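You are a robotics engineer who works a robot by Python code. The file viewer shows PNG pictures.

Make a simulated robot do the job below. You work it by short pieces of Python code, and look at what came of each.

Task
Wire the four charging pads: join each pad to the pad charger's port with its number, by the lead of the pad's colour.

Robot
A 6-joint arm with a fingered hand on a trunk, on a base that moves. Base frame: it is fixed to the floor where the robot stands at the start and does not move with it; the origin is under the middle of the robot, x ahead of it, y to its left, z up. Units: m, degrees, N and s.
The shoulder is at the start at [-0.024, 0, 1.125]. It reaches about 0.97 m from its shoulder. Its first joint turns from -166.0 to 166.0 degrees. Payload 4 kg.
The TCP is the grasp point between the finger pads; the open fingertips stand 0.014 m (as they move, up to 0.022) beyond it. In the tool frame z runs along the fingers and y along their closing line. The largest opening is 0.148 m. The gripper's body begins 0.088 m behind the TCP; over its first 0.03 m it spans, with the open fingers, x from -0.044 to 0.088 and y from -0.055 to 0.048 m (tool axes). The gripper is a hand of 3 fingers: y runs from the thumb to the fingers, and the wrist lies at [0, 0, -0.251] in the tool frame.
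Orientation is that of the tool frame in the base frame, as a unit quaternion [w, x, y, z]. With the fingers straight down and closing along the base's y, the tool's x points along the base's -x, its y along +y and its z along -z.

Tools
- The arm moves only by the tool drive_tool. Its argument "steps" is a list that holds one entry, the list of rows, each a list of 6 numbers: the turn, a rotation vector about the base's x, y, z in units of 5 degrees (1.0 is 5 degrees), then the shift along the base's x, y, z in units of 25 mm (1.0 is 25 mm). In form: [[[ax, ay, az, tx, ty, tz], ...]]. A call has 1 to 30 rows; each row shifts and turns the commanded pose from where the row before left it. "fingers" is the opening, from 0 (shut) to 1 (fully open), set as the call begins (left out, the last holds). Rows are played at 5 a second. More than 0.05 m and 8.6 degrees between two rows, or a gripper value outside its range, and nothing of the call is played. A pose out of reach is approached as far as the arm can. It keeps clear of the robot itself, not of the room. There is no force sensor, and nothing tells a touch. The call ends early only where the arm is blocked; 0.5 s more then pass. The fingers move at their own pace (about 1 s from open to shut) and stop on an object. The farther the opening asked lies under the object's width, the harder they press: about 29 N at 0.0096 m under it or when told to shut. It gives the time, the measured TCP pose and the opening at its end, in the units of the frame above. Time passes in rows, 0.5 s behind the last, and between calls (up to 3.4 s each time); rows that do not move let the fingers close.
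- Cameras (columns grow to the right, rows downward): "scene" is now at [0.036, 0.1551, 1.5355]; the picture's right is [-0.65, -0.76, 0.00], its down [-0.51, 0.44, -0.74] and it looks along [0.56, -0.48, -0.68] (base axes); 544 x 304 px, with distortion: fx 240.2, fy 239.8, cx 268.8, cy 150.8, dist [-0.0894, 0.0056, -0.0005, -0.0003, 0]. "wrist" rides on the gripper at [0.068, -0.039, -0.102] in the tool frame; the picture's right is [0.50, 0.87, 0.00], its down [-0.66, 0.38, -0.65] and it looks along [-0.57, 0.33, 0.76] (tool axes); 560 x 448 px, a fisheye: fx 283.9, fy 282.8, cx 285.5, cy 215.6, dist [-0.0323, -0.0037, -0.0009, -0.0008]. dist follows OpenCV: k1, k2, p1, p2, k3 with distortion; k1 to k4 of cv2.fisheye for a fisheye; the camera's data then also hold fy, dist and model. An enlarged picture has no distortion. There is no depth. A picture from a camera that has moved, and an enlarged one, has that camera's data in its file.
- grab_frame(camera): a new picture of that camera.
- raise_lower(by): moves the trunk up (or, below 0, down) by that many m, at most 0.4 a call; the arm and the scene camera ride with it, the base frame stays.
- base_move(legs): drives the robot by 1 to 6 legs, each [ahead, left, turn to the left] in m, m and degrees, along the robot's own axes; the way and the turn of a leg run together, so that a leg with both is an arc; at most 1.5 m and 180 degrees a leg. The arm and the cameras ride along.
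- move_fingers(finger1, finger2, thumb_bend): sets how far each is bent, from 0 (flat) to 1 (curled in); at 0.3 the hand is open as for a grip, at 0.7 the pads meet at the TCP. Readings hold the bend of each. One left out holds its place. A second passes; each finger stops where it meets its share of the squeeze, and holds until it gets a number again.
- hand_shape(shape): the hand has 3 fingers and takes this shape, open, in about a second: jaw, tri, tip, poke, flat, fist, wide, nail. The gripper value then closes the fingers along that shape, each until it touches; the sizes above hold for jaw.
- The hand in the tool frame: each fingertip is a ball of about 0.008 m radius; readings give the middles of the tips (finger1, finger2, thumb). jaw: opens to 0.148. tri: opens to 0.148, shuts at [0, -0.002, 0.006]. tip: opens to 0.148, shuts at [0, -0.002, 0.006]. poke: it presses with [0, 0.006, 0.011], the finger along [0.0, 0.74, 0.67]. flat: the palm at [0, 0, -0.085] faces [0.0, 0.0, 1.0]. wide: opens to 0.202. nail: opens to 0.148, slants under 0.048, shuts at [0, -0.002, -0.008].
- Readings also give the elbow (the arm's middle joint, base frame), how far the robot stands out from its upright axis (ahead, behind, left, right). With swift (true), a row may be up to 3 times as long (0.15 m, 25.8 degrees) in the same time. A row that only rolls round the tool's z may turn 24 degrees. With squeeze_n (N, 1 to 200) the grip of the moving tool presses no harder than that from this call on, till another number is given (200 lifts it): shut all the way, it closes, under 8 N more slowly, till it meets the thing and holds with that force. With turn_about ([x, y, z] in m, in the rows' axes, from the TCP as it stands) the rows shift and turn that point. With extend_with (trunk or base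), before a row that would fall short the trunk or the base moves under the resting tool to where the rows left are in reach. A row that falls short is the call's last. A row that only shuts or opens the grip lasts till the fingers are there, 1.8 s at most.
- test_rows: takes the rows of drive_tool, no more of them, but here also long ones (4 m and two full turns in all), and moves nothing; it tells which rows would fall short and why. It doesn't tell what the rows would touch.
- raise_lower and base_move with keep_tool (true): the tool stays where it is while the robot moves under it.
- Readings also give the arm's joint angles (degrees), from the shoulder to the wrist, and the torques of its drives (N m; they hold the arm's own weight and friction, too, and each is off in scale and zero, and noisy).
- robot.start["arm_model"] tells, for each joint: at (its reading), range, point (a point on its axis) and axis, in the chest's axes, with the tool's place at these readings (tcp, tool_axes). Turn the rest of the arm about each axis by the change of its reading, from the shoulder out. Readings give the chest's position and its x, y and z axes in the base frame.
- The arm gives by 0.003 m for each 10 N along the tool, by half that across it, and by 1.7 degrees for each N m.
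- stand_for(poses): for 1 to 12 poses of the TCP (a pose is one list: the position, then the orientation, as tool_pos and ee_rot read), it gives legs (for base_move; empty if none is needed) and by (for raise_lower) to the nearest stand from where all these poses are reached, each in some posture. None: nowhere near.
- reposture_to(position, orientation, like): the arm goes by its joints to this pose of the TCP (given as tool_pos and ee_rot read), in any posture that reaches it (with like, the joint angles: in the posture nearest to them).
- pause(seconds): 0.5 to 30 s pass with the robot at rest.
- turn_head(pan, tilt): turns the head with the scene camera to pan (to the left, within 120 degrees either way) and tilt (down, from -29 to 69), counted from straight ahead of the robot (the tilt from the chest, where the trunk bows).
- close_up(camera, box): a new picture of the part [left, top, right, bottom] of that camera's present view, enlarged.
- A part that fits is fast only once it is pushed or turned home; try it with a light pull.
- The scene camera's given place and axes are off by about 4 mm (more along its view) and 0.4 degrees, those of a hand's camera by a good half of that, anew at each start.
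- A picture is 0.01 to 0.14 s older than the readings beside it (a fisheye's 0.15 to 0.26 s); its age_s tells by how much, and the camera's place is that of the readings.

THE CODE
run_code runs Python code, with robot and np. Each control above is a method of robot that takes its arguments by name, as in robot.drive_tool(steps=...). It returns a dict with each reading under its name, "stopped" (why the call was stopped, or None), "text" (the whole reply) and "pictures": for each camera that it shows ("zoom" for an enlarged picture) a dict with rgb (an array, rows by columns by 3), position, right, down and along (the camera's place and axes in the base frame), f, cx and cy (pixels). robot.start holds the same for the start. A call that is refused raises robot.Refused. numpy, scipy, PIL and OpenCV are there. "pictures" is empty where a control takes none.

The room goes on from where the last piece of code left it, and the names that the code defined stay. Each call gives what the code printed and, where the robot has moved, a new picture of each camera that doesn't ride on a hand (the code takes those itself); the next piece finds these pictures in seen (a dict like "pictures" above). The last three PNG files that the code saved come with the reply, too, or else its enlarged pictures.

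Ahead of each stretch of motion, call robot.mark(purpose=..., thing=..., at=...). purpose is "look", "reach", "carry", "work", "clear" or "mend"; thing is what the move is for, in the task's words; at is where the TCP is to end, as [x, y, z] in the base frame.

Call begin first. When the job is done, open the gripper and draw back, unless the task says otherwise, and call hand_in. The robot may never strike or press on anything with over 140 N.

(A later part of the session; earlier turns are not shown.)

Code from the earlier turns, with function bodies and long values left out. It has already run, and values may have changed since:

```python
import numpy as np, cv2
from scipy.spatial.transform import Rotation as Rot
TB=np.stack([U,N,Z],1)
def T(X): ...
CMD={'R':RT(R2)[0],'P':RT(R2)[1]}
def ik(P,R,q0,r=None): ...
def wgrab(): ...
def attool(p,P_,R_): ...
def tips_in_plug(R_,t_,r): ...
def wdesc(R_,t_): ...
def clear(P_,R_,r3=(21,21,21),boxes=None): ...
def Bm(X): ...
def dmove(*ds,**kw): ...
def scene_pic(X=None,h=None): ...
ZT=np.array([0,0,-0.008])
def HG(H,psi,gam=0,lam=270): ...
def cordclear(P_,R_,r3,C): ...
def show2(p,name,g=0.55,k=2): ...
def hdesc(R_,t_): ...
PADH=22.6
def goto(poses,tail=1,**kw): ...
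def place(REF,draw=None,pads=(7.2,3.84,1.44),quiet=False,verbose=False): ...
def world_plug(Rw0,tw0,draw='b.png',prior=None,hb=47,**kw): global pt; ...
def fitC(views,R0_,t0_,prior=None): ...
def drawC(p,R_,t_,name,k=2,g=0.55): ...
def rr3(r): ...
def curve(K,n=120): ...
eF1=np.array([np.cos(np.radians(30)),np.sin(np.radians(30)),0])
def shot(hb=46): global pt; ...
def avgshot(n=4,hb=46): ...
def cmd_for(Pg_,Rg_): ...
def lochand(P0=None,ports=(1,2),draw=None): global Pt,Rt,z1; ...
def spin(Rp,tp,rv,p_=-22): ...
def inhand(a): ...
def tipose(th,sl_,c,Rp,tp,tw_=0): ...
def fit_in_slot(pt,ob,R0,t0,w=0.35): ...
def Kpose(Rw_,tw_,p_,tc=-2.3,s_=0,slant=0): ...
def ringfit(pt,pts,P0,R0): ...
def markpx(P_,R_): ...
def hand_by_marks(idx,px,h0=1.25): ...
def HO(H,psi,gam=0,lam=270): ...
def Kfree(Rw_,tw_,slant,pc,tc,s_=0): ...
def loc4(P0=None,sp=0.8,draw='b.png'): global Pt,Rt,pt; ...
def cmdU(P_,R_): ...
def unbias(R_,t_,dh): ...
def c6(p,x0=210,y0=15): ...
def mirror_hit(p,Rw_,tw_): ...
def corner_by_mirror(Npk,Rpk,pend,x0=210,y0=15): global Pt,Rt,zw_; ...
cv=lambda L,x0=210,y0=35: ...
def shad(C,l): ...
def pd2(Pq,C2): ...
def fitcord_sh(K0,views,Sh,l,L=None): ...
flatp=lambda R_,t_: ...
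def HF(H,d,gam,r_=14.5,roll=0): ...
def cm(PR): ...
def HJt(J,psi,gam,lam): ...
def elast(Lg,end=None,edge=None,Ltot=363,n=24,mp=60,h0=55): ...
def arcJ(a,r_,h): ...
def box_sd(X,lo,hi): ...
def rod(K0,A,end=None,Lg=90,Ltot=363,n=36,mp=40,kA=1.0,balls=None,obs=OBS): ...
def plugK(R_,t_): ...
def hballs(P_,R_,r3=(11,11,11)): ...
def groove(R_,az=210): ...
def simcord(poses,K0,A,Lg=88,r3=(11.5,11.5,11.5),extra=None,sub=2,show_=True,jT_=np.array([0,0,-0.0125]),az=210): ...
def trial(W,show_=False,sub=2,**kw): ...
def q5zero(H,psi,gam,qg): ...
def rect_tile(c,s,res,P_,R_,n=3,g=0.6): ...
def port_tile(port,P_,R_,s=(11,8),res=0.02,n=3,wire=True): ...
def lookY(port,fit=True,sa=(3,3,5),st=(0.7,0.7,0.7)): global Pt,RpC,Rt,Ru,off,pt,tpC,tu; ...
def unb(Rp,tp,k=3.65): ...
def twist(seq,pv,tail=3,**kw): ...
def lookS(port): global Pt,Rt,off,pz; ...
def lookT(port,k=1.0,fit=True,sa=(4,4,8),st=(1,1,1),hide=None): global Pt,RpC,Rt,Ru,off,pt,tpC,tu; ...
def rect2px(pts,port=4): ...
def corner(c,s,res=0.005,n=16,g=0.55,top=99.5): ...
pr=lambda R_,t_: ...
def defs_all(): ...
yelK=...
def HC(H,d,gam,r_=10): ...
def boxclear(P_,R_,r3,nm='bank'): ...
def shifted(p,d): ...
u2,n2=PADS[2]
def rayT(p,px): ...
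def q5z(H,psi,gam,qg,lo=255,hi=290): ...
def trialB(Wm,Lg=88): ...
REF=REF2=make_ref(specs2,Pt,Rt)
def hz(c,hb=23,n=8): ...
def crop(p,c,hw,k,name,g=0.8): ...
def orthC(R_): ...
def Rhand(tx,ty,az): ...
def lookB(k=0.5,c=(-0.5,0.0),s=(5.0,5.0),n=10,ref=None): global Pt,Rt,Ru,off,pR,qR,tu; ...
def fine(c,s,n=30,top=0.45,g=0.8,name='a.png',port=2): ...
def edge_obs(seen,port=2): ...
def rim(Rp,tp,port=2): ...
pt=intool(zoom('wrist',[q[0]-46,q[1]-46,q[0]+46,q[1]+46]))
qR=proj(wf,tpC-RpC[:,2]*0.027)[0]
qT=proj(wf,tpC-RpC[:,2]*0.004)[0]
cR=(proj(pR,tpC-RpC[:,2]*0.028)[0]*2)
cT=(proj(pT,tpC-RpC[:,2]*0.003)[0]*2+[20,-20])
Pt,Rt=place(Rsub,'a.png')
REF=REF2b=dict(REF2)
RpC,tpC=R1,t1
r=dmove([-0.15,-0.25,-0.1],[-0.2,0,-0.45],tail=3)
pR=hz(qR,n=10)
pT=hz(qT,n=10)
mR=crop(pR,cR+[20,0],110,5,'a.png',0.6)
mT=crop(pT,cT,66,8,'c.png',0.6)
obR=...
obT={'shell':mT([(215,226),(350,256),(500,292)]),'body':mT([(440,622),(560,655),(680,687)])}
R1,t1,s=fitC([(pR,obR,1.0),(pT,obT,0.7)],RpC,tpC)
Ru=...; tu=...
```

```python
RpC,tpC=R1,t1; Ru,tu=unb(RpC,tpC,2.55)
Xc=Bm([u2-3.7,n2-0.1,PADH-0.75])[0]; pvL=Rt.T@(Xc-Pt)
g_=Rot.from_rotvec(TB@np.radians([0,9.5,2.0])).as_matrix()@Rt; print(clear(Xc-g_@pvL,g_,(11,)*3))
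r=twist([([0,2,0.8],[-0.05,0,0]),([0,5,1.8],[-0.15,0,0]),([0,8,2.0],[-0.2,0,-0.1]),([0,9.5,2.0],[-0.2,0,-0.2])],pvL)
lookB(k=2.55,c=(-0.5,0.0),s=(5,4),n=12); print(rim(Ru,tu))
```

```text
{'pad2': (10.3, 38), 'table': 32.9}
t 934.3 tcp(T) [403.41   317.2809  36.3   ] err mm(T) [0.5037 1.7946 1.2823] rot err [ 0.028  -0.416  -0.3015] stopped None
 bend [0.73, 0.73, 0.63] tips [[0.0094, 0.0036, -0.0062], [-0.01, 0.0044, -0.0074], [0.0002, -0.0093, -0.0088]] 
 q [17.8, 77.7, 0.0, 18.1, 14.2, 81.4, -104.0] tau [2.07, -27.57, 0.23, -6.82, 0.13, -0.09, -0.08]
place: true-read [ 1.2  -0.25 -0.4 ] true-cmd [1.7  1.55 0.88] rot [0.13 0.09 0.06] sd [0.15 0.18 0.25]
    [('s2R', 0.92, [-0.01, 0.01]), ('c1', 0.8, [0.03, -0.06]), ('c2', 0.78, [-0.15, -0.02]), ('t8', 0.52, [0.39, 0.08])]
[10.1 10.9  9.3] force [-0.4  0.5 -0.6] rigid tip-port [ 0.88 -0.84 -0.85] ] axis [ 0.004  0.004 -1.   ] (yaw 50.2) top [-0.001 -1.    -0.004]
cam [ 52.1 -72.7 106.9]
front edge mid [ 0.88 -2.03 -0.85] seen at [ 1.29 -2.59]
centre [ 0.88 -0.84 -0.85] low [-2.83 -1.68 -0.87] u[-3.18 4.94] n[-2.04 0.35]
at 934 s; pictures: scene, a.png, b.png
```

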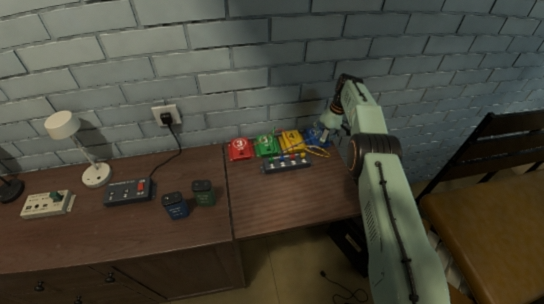

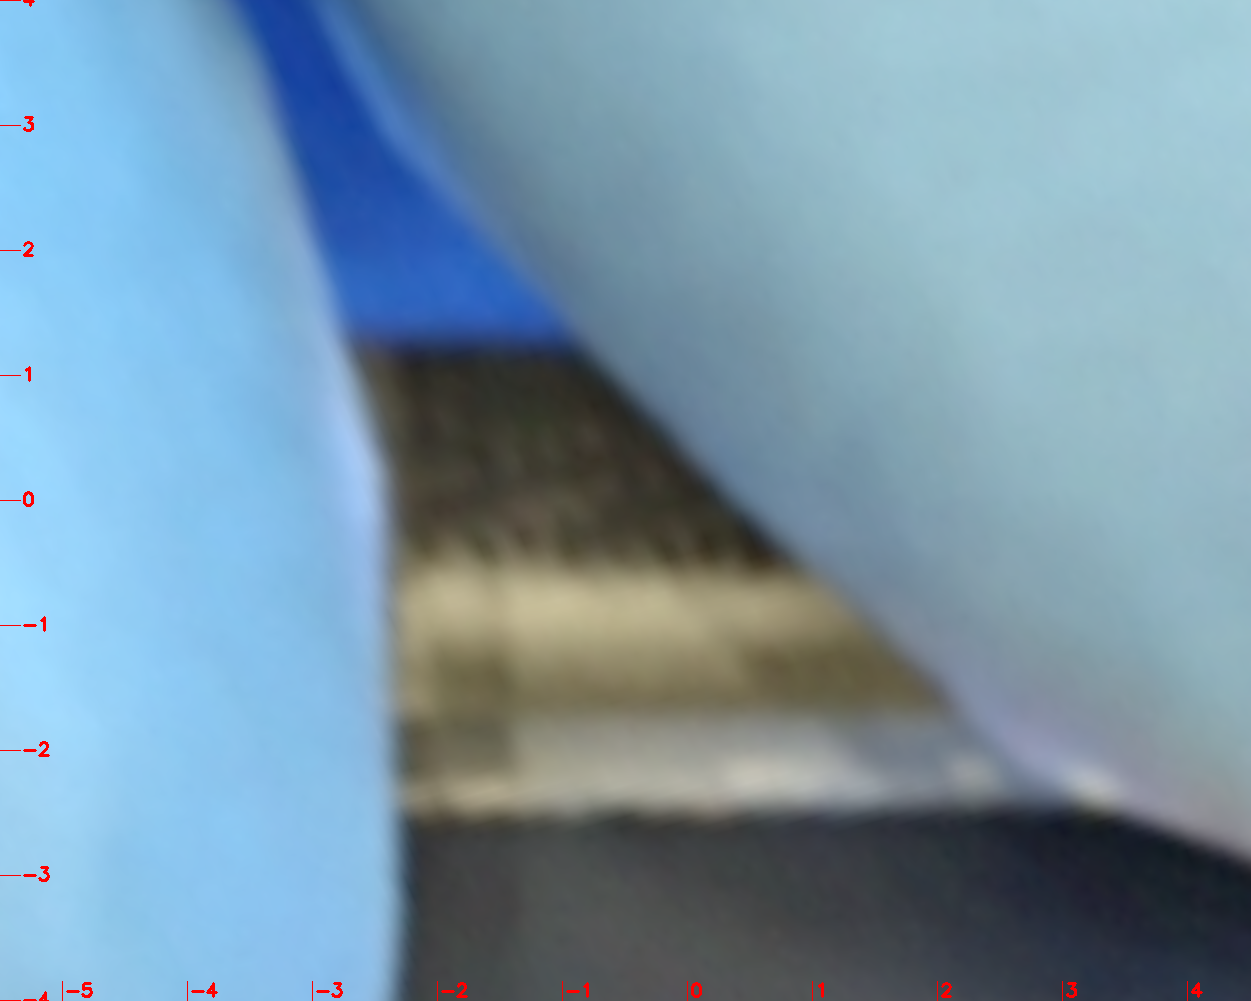

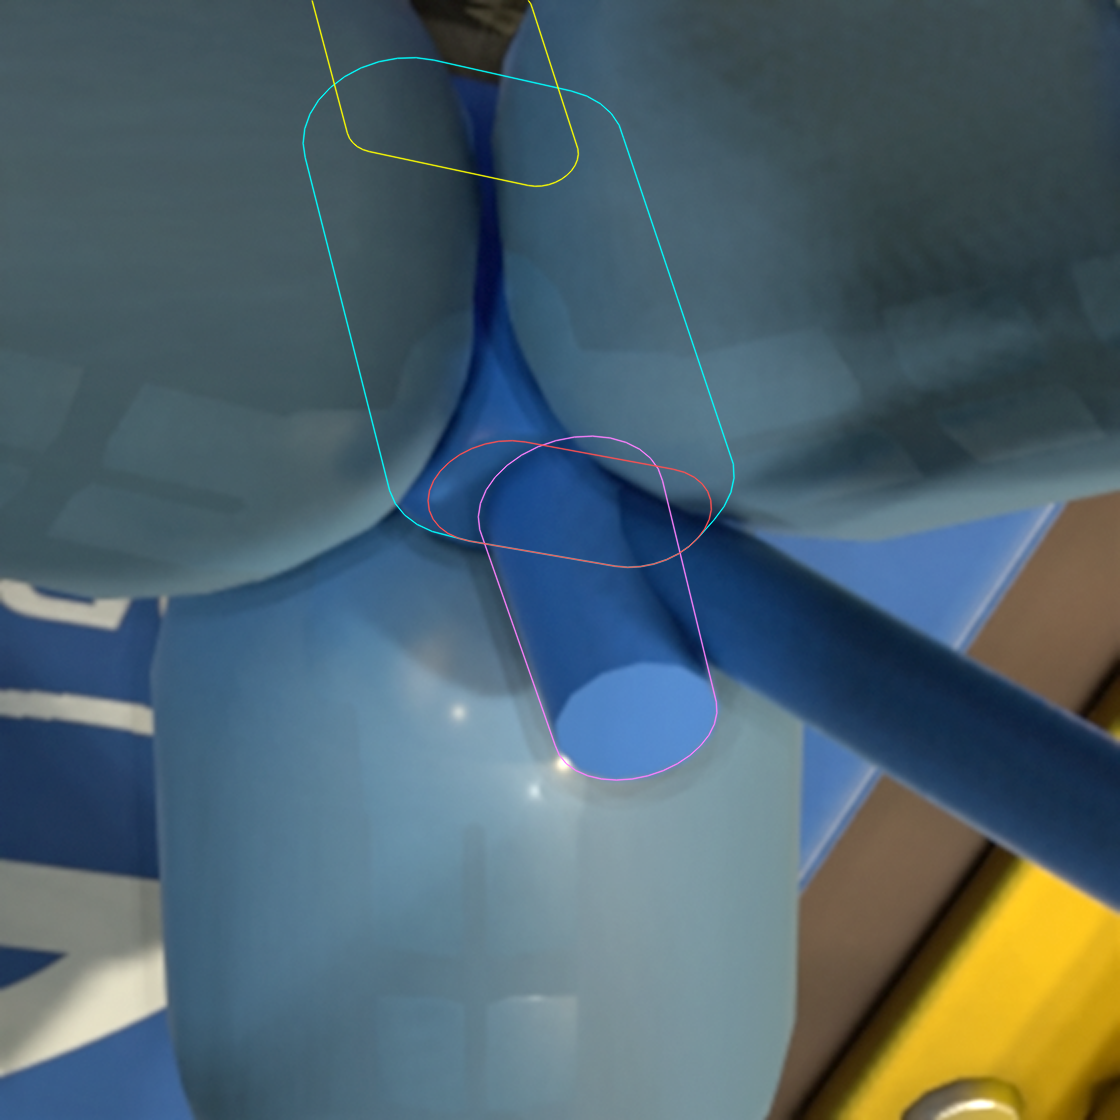

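```python
TAU0=r['joint torques']
print(ik(CMD['P']+TB@np.array([-0.4,0.4,-2.6])/1000,CMD['R'],np.array(r['joint angles'])))
r=dmove([-0.25,0.25,-0.5],[-0.15,0.15,-1.0],[0,0,-0.9],tail=3)
lookB(k=2.55,c=(-0.5,0.0),s=(5,4),n=12); print(rim(Ru,tu))
```

```text
(array([  17.9,   76.8,    0. ,   20.5,   14.6,   80.1, -104.7]), 0.0)
t 936.0 tcp(T) [402.6529 317.3631  34.6   ] err mm(T) [0.1465 1.4769 1.9823] rot err [ 0.028  -0.416  -0.3015] stopped None
 bend [0.73, 0.73, 0.63] tips [[0.0091, 0.004, -0.008], [-0.0098, 0.0047, -0.0081], [-0.0005, -0.0101, -0.0081]] 
 q [17.8, 78.6, 0.0, 15.7, 14.2, 82.7, -103.6] tau [2.5, -25.57, 0.4, -6.22, 0.06, -0.08, -0.05]
place: true-read [ 1.12 -0.02 -0.42] true-cmd [1.27 1.45 1.56] rot [-0.02 -0.04  0.06] sd [0.16 0.19 0.25]
    [('s2R', 0.91, [0.0, -0.01]), ('c1', 0.81, [0.04, -0.0]), ('c2', 0.78, [-0.04, 0.01])]
[ 9.9 10.9 10.1] force [-0.2 -0.3  1.9] rigid tip-port [ 0.08 -0.57 -2.57] ] axis [ 0.006  0.002 -1.   ] (yaw 18.2) top [-0.001 -1.    -0.002]
cam [ 51.1 -72.2 105.5]
front edge mid [ 0.08 -1.76 -2.57] seen at [ 1.29 -3.44]
centre [ 0.08 -0.57 -2.57] low [-3.89 -1.03 -2.6 ] u[-3.98 4.13] n[-1.77 0.62]
at 936 s; pictures: scene, a.png, b.png
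```

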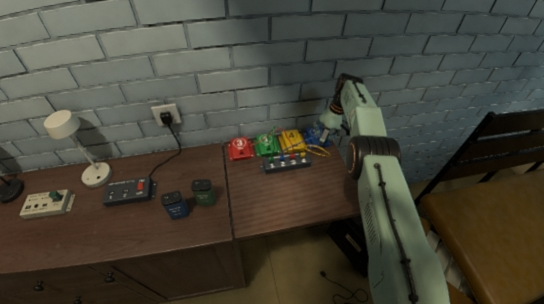

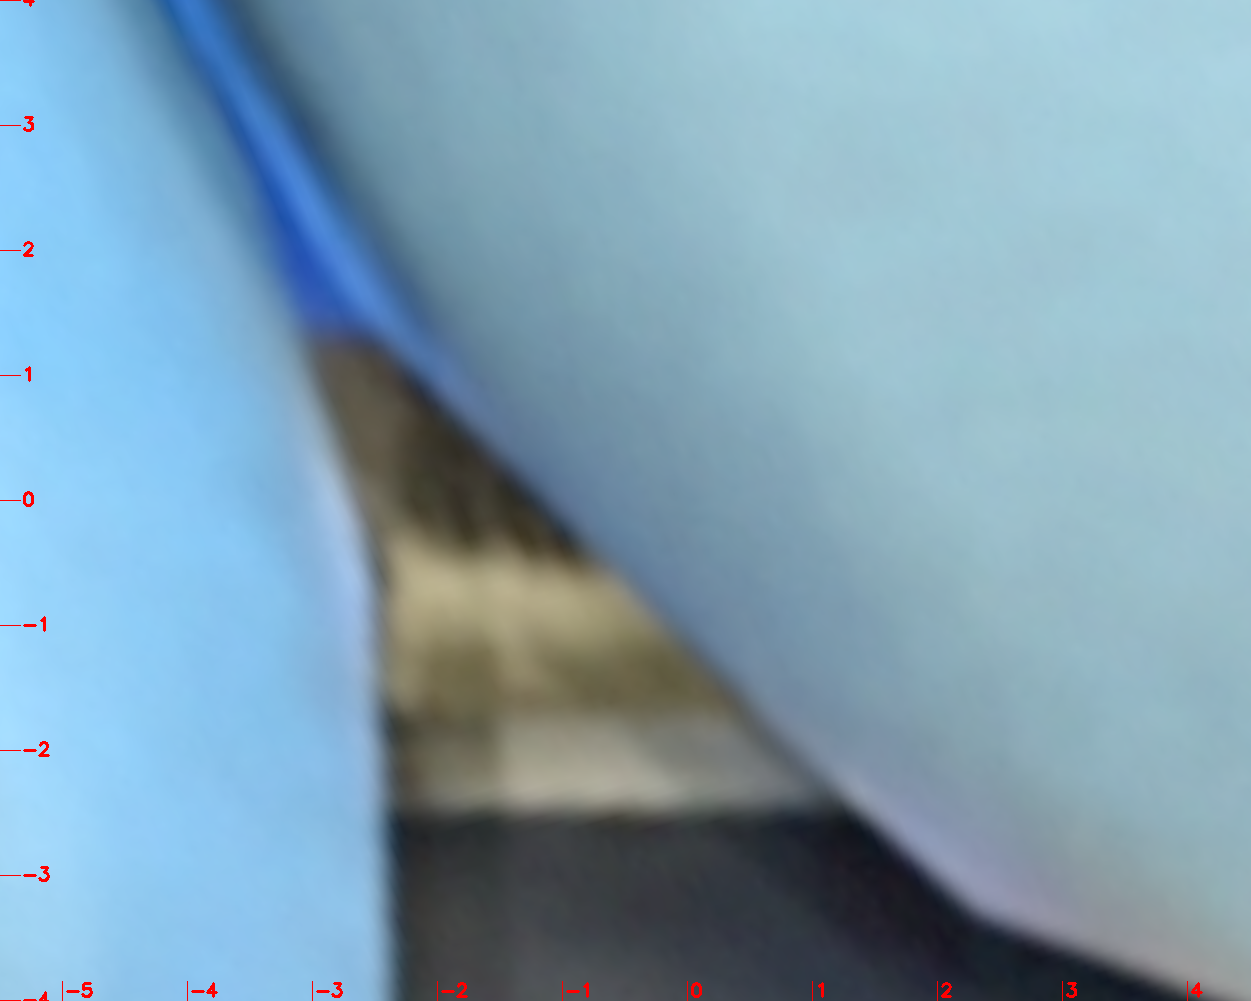

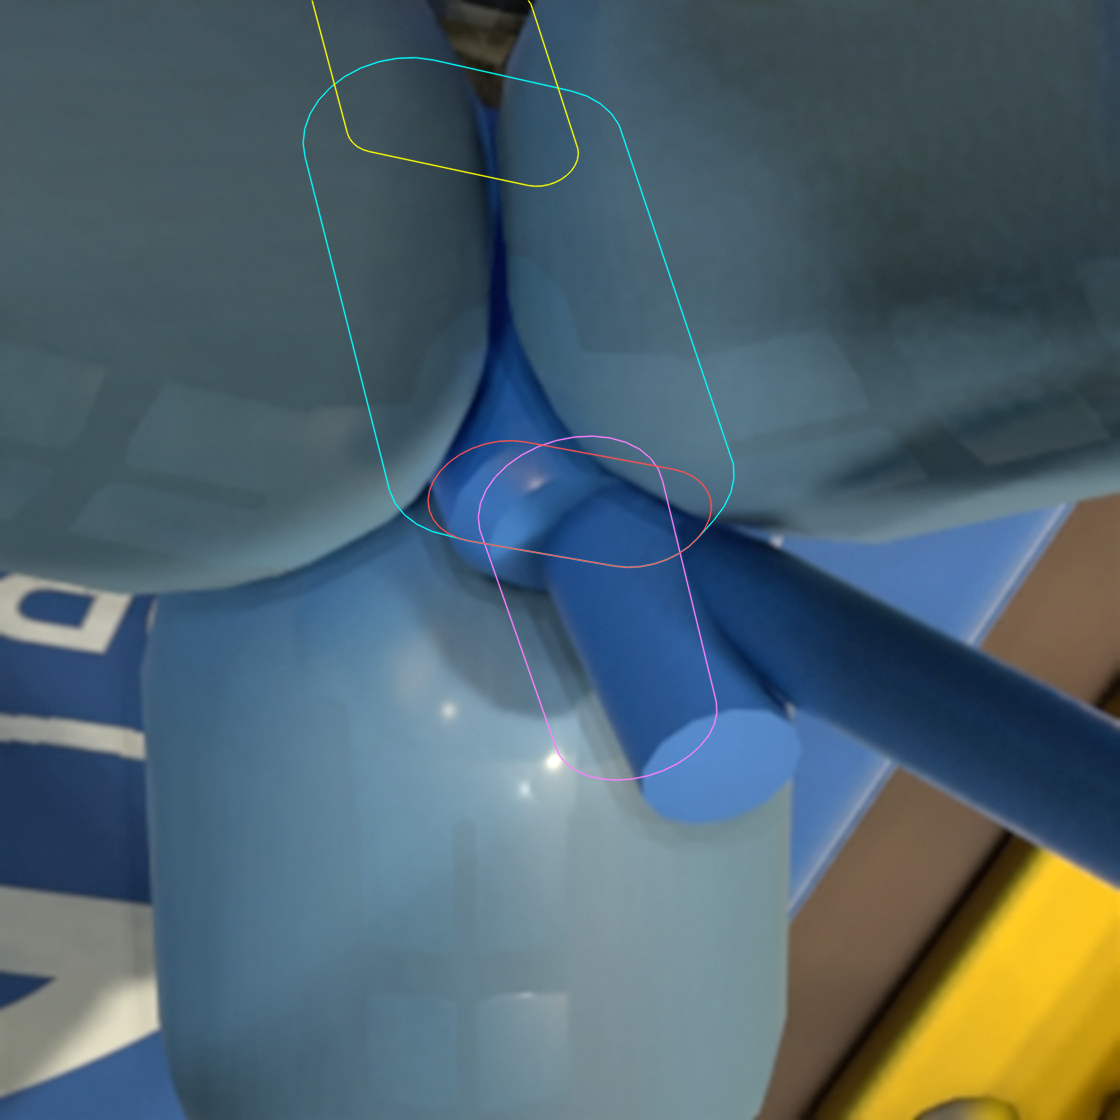

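```python
pR=hz(qR,n=10); mR=crop(pR,(620,630),120,4,'a.png',0.6)
zs=scene_pic(Bm([400,318,35])[0],9); acc=[scene_pic(Bm([400,318,35])[0],9)['rgb'].astype(float) for i in range(5)]; zs['rgb']=np.mean(acc,0).astype(np.uint8); show2(zs,'b.png',0.6,2)
zs2=scene_pic(Bm([320,290,80])[0],40); show2(zs2,'c.png',0.6,2)
```

```text
at 936 s; pictures: a.png, b.png, c.png
```

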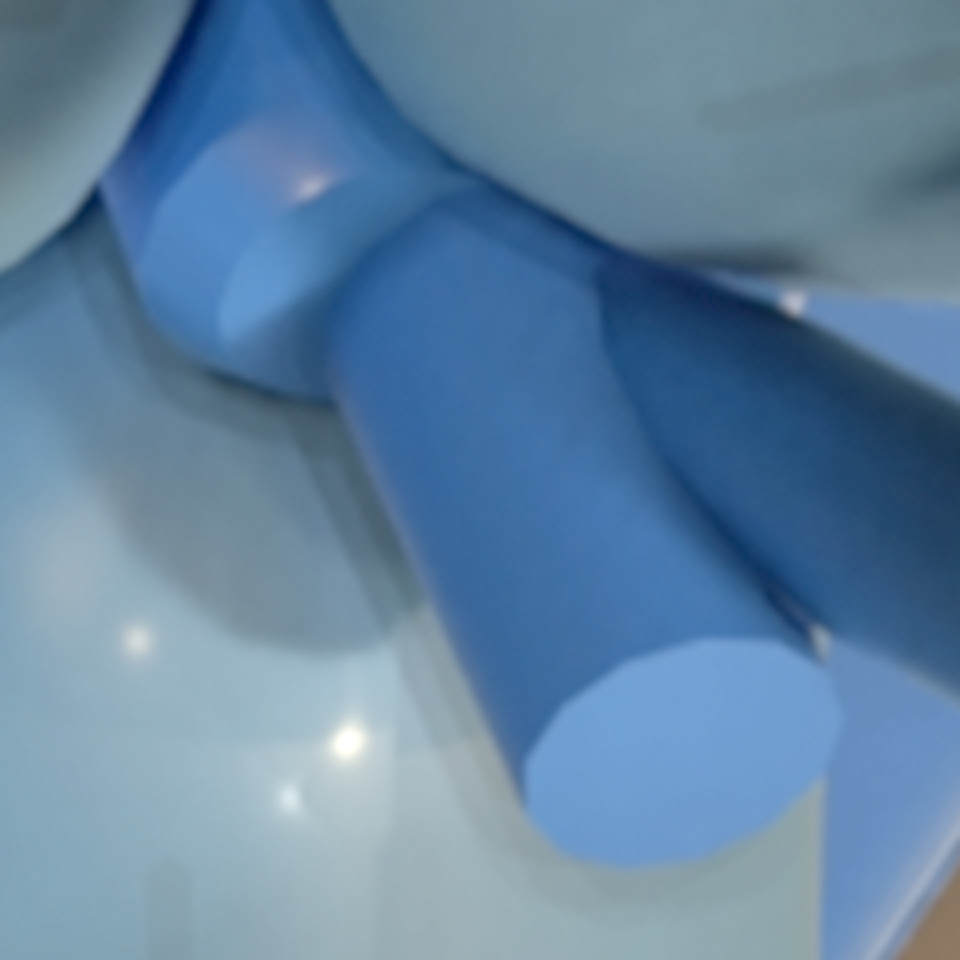

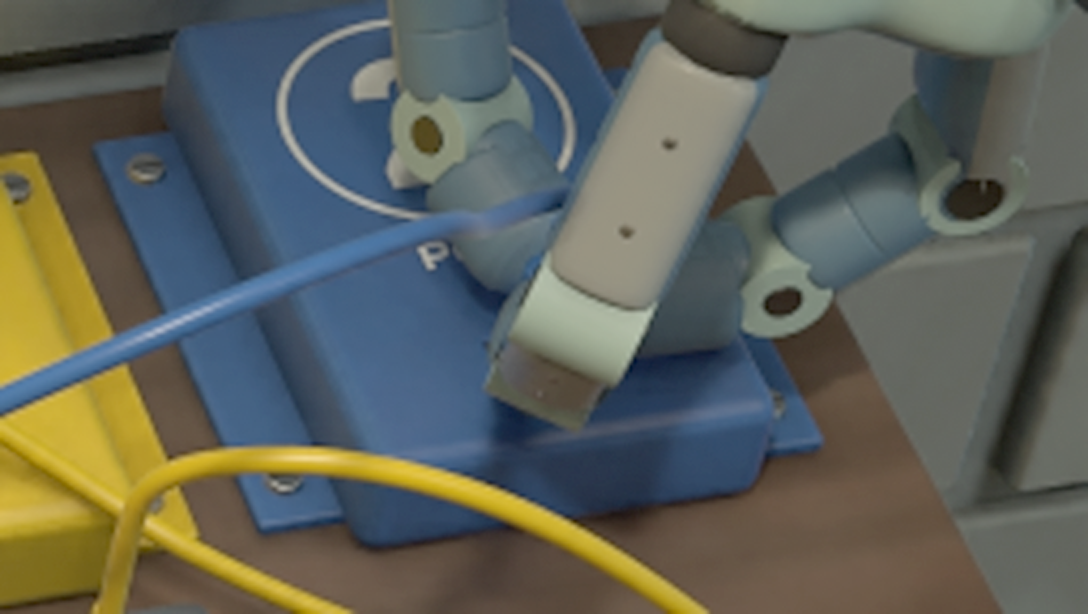

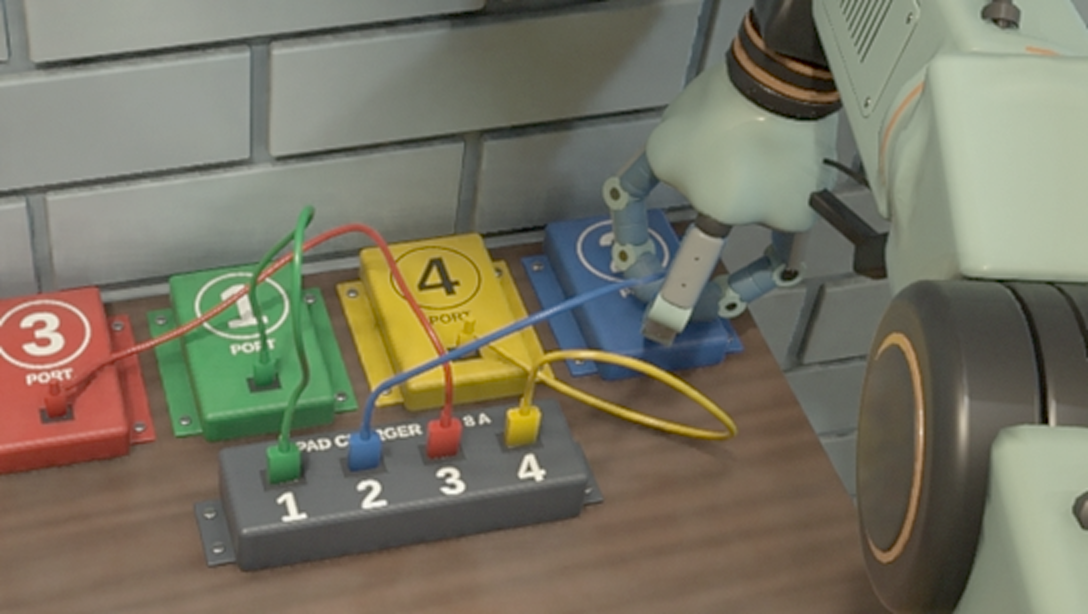

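```python
obR={'end':mR([(528,815),(525,770),(556,712),(615,668),(688,642),(760,640),(815,668),(842,715),(828,768),(785,818),(720,855),(645,869),(580,858)]),
 'rel':mR([(335,400),(425,600),(515,780)]),
 'rear':mR([(219,330),(232,280),(275,225),(335,182)]),
 'body':mR([(102,200),(140,300),(170,345),(235,388),(310,402)])}
obT={'body':edge_obs([(-3.0,1.3),(-2.6,1.32)])}
def prS(R_,t_):
    X=T(Pt+Rt@t_)*1000-[u2,n2,PADH]; y=(Rt@R_)[:,1]@TB; return [(X[0]-0.1)/0.3,(X[1]+0.3)/0.15,np.degrees(y[0])/1.0]
R1,t1,s=fitC([(pR,obR,1.0),(pT,obT,0.7)],RpC,tpC,prS); print(hdesc(R1,t1),s.sd.round(2),round(s.cost,1)); print(s.fun.round(1))
print(rim(R1,t1),tips_in_plug(R1,t1,r).round(1).tolist()); print(wdesc(Rt@R1,Pt+Rt@t1)); drawC(pR,R1,t1,'b.png',g=0.7)
print('hand centre',(T(Pt+Rt@ZT)*1000-[u2,n2,PADH]).round(2),(Rt@eF1)@TB,Rt[:,2]@TB)
wW=attool(wgrab(),Pt,Rt); show2(wW,'a.png',0.7,2)
```

```text
tool tip [-1.89 -1.69 12.7 ] axis tilt x -4.22 y -15.04 normal az -6.7 [0.23 0.17 0.41 0.43 0.4  0.92] 13.4
[-0.6 -0.4 -0.1 -0.4 -0.7 -1.1 -2.4 -1.4 -1.  -0.4 -0.1 -0.8 -1.3 -0.2
  0.2 -1.4  0.6 -0.4  0.6  3.4 -0.4 -0.9 -1.5  1.   1.  -0.5 -0.6 -1.2
  2.8 -0.4]
centre [-0.27  0.12 -1.25] low [-4.13 -0.5  -1.49] u[-4.32 3.78] n[-1.10 1.34] [[-1.1, 9.3, -22.2], [0.2, -9.5, -21.1], [13.5, 1.4, -18.0]]
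tip [402.93 318.97  21.35] axis [ 0.056  0.04  -0.998] (yaw 35.3) top [-0.008 -0.999 -0.04 ]
hand centre [ 2.27 -1.48 19.39] [-0.5825 -0.8025  0.1294] [-0.2121 -0.0037 -0.9772]
at 936 s; pictures: b.png, a.png
```

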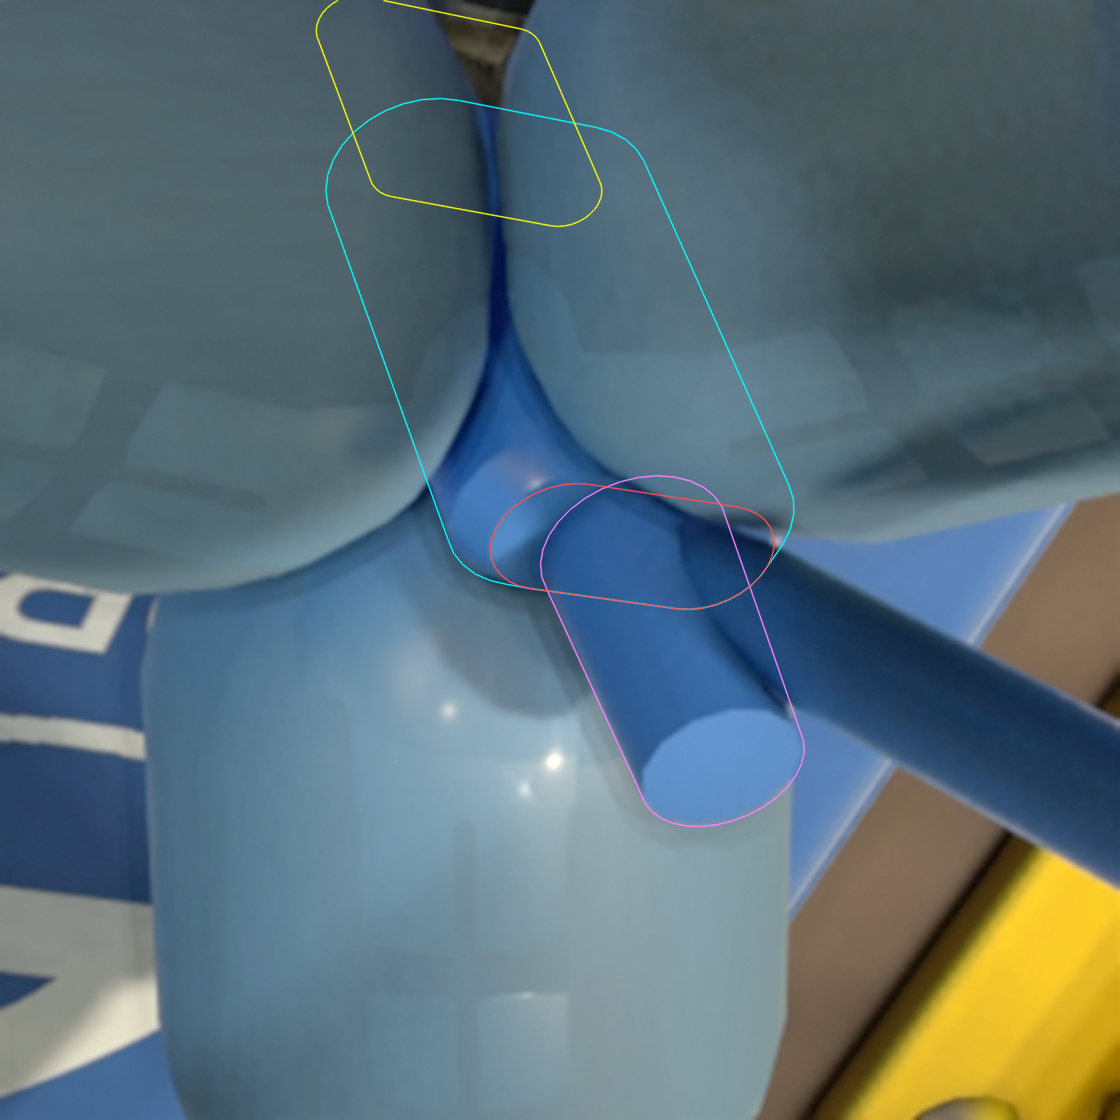

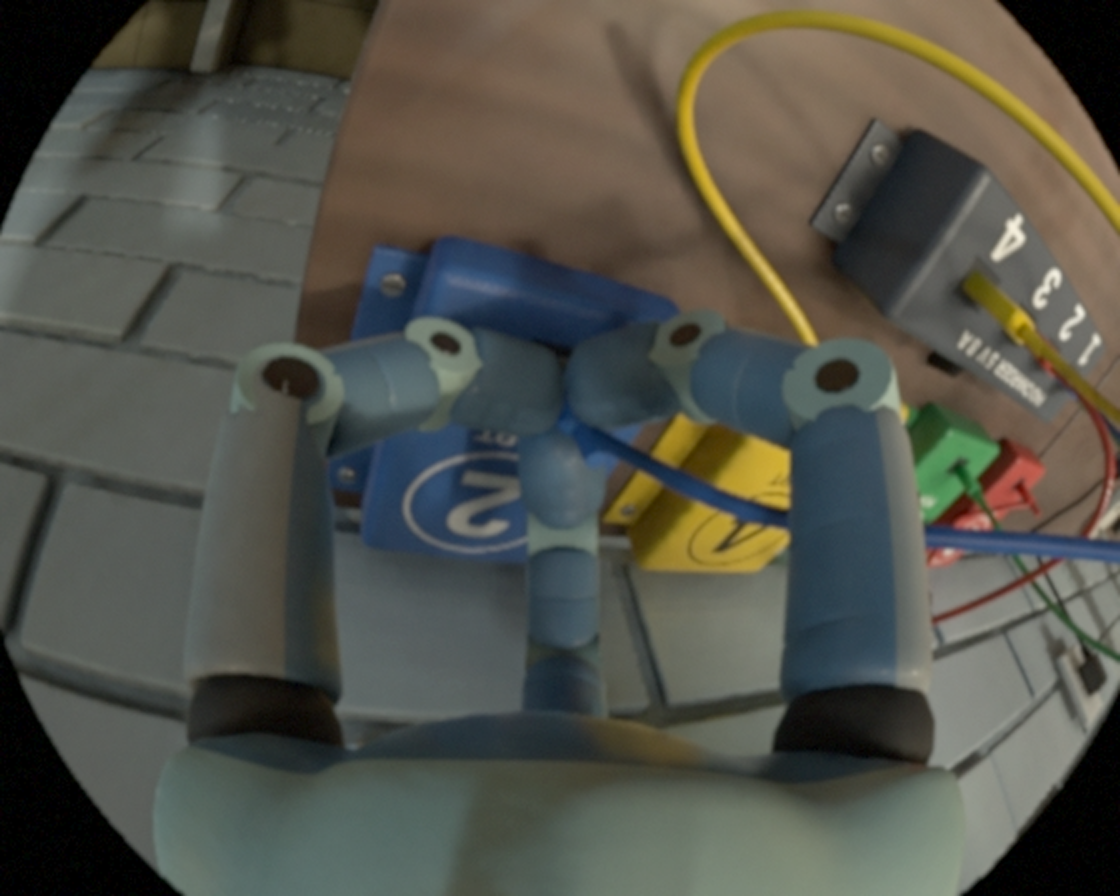

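```python
Rs_,ts_=Rt@R1,Pt+Rt@t1
robot.mark(purpose='reach',thing="small plug of the blue lead in pad 2's slot: take it square to push it home",at=[float(x) for x in HG([u2,n2-1.3,PADH+20.4],210)[0]])
r=dmove([-1.0,0.1,0.7],[-0.9,0.1,0.7],tail=3,fingers=0.083,squeeze_n=200); TAU0=r['joint torques']
Pt,Rt=place(REF); off=Pt-CMD['P']; print('hand centre',(T(Pt+Rt@ZT)*1000-[u2,n2,PADH]).round(2),rr3(r))
Rw_,tw_=world_plug(Rs_,ts_,draw='b.png',sa=(6,6,8),st=(1.5,1.5,1.5),n=5000)
show2(pt,'c.png',0.6,2)
fine((-0.5,0.0),(5,4),n=10,top=1.0,g=0.7)
```

```text
t 937.1 tcp(T) [402.8813 317.6421  33.9   ] err mm(T) [ 2.275   1.5558 -0.1177] rot err [-0.0854 -0.4265 -0.2888] stopped None
 bend [0.72, 0.72, 0.6] tips [[0.0116, 0.0069, -0.008], [-0.0122, 0.0066, -0.0079], [0.0, -0.0143, -0.0075]] 
 q [17.6, 77.9, 0.0, 17.2, 14.2, 81.9, -103.7] tau [2.08, -27.85, 0.27, -6.79, 0.19, -0.2, -0.08]
place: true-read [-0.69 -0.16  1.08] true-cmd [1.59 1.4  0.96] rot [0.25 0.05 0.03] sd [0.1  0.15 0.2 ]
    [('port', 0.55, [0.03, 0.01]), ('txt', 0.65, [0.62, -0.23]), ('s2R', 0.91, [-0.09, -0.03]), ('c1', 0.82, [0.03, -0.01]), ('c2', 0.79, [-0.09, -0.02])]
hand centre [ 0.7  -1.36 20.19] [13.5 13.9 14.3]
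   tool tip [-2.7  -2.98 14.58] axis tilt x -1.68 y -9.09 normal az -6.6 112 181
   tool tip [-2.69 -2.98 14.56] axis tilt x -1.69 y -9.08 normal az -6.6 111 181
   tool tip [-2.69 -2.98 14.56] axis tilt x -1.69 y -9.08 normal az -6.6 111 181
tip [402.28 319.8   20.03] axis [-0.054  0.01  -0.998] (yaw 169.6) top [-0.002 -1.    -0.01 ]
at 938 s; pictures: scene, b.png, c.png, a.png
```

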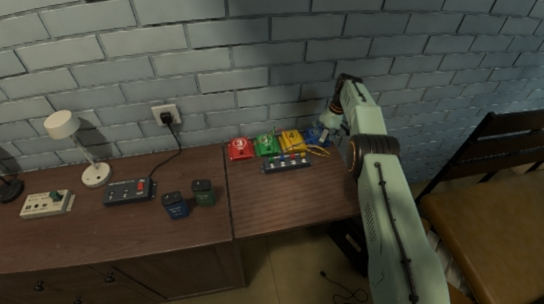

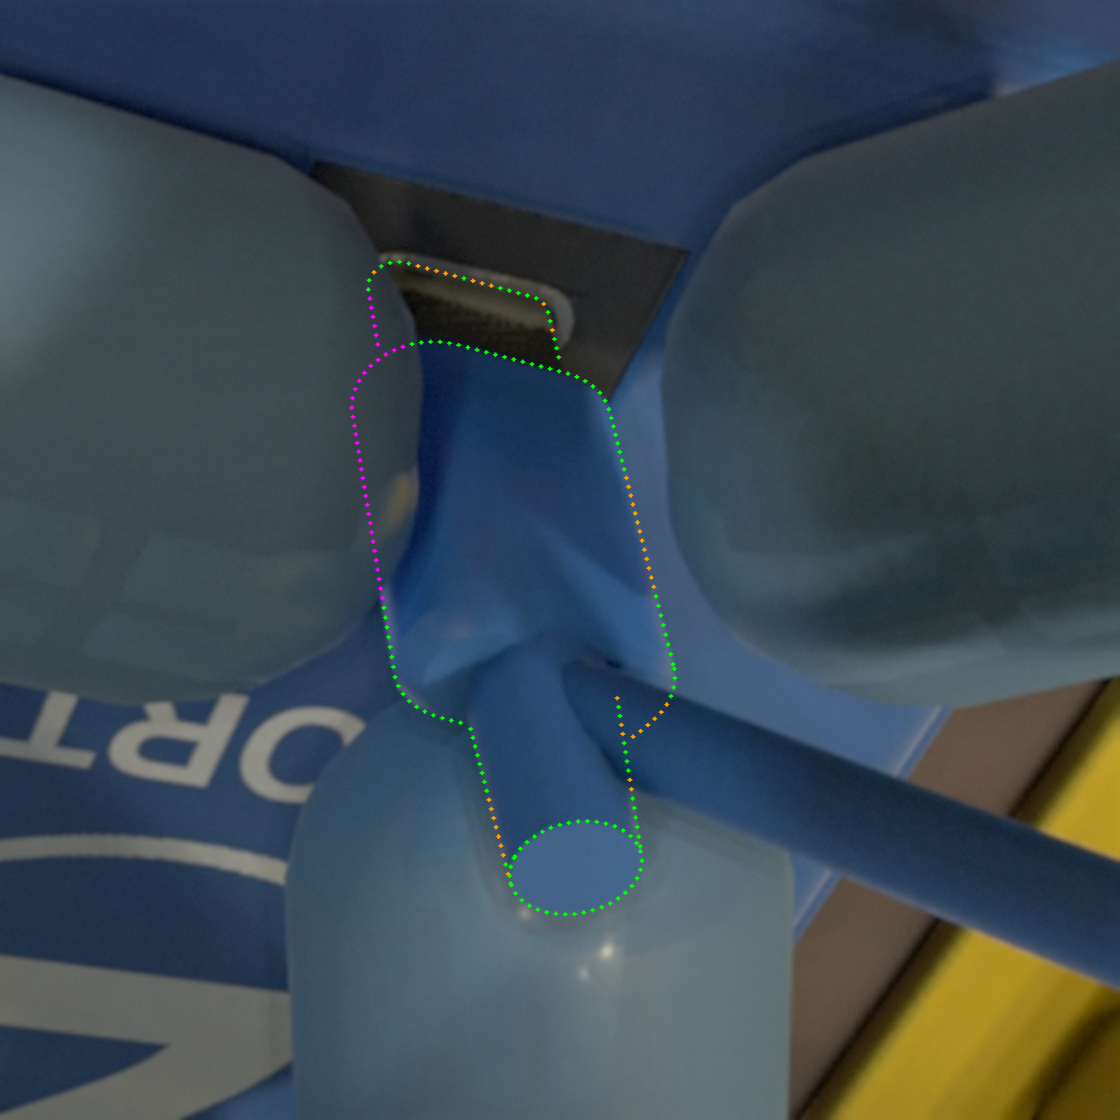

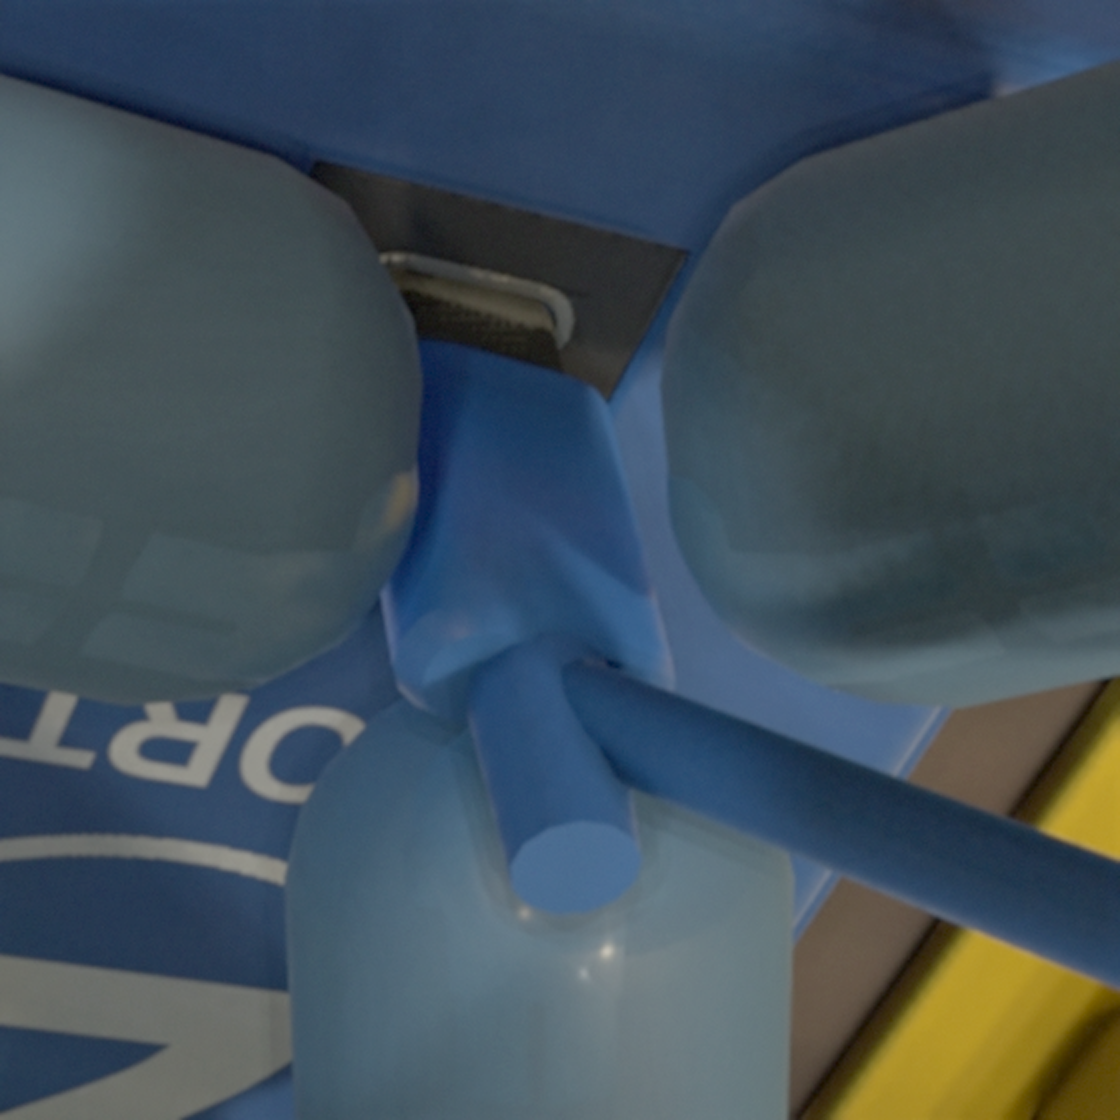

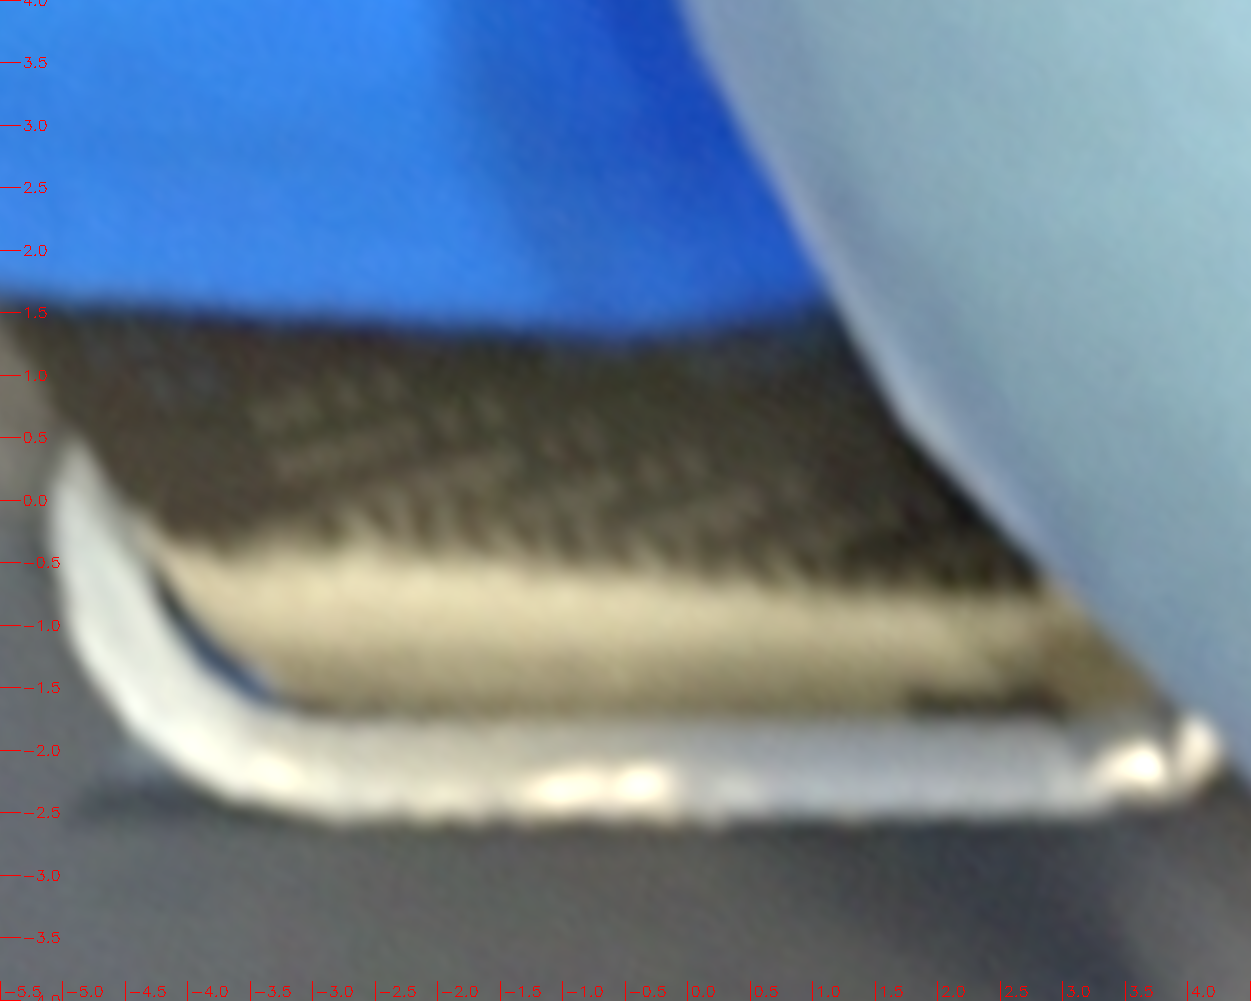

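```python
REF['p']=[p for p in REF['p'] if p['nm']!='txt']
dRt=Rt@CMD['R'].T; offU=TB@np.array([1.2,1.55,0.75])/1000
gT=HG([u2+0.1,n2-0.25-1.1,PADH+20.3],210.5,0); gK=(gT[0]-offU,dRt.T@gT[1])
# turn about the fingertips' centre
X0=CMD['P']+CMD['R']@ZT; X1=gK[0]+gK[1]@ZT; rv=Rot.from_matrix(gK[1]@CMD['R'].T).as_rotvec(); ss=[0.08,0.24,0.42,0.6,0.78,0.92,1.0]
poses=[(X0+(X1-X0)*s_-(Rot.from_rotvec(rv*s_).as_matrix()@CMD['R'])@ZT,Rot.from_rotvec(rv*s_).as_matrix()@CMD['R']) for s_ in ss]
print(np.degrees(np.linalg.norm(rv)),((X1-X0)@TB*1000).round(2),clear(*gT,(14,)*3),cordclear(*gT,(14,)*3,curve(yelK)))
r=goto(poses,tail=3); TAU0=r['joint torques']
REF['p']=REF['p']+[p for p in REF2['p'] if p['nm'] in ('scr2',)]
Pt,Rt=place(REF); off=Pt-CMD['P']; print('hand centre',(T(Pt+Rt@ZT)*1000-[u2,n2,PADH]).round(2),rr3(r),(Rt@eF1)@TB,Rt[:,2]@TB)
Rw_,tw_=world_plug(Rw_,tw_,draw='b.png',sa=(5,5,8),st=(1.5,1.5,1.5),n=5000)
fine((-0.5,0.0),(5,4),n=10,top=1.0,g=0.7)
```

```text
25.95557383741389 [-0.21 -0.15  0.33] {'pad2': (11.7, 0), 'table': 34.3} (36.3, 5)
t 939.7 tcp(T) [403.3381 318.2     33.7   ] err mm(T) [ 1.2381  2.25   -0.45  ] rot err [-0.1424 -0.1469 -0.0082] stopped None
 bend [0.72, 0.72, 0.6] tips [[0.0124, 0.0068, -0.0078], [-0.0122, 0.0066, -0.0079], [0.0, -0.0143, -0.0075]] 
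 q [13.7, 69.0, 0.0, 35.0, 2.2, 69.0, -75.3] tau [2.46, -27.16, 0.21, -6.89, -0.04, -0.15, -0.16]
place: true-read [-0.01  0.01  0.11] true-cmd [ 1.22  2.26 -0.34] rot [-0.14  0.03  0.01] sd [0.16 0.2  0.28]
    [('scrR', 0.65, [0.03, 0.03]), ('c1', 0.96, [-0.05, -0.01]), ('c2', 0.97, [-0.04, 0.02]), ('t8', 0.56, [0.35, -0.01])]
hand centre [ 0.16 -0.57 19.21] [14.1 13.9 14.3] [-0.8594 -0.5113  0.0079] [-0.0045 -0.0079 -1.    ]
   tool tip [-0.14  0.51 12.7 ] axis tilt x 4.30 y 0.53 normal az -31.1 114 179
   tool tip [-0.65  0.78 12.8 ] axis tilt x 3.47 y 0.97 normal az -31.8 114 180
   tool tip [-0.88  0.95 13.07] axis tilt x 3.54 y 1.03 normal az -28.4 112 179
tip [402.89 318.48  21.11] axis [-0.049 -0.069 -0.996] (yaw -125.6) top [ 0.033 -0.997  0.067]
at 940 s; pictures: scene, b.png, a.png
```

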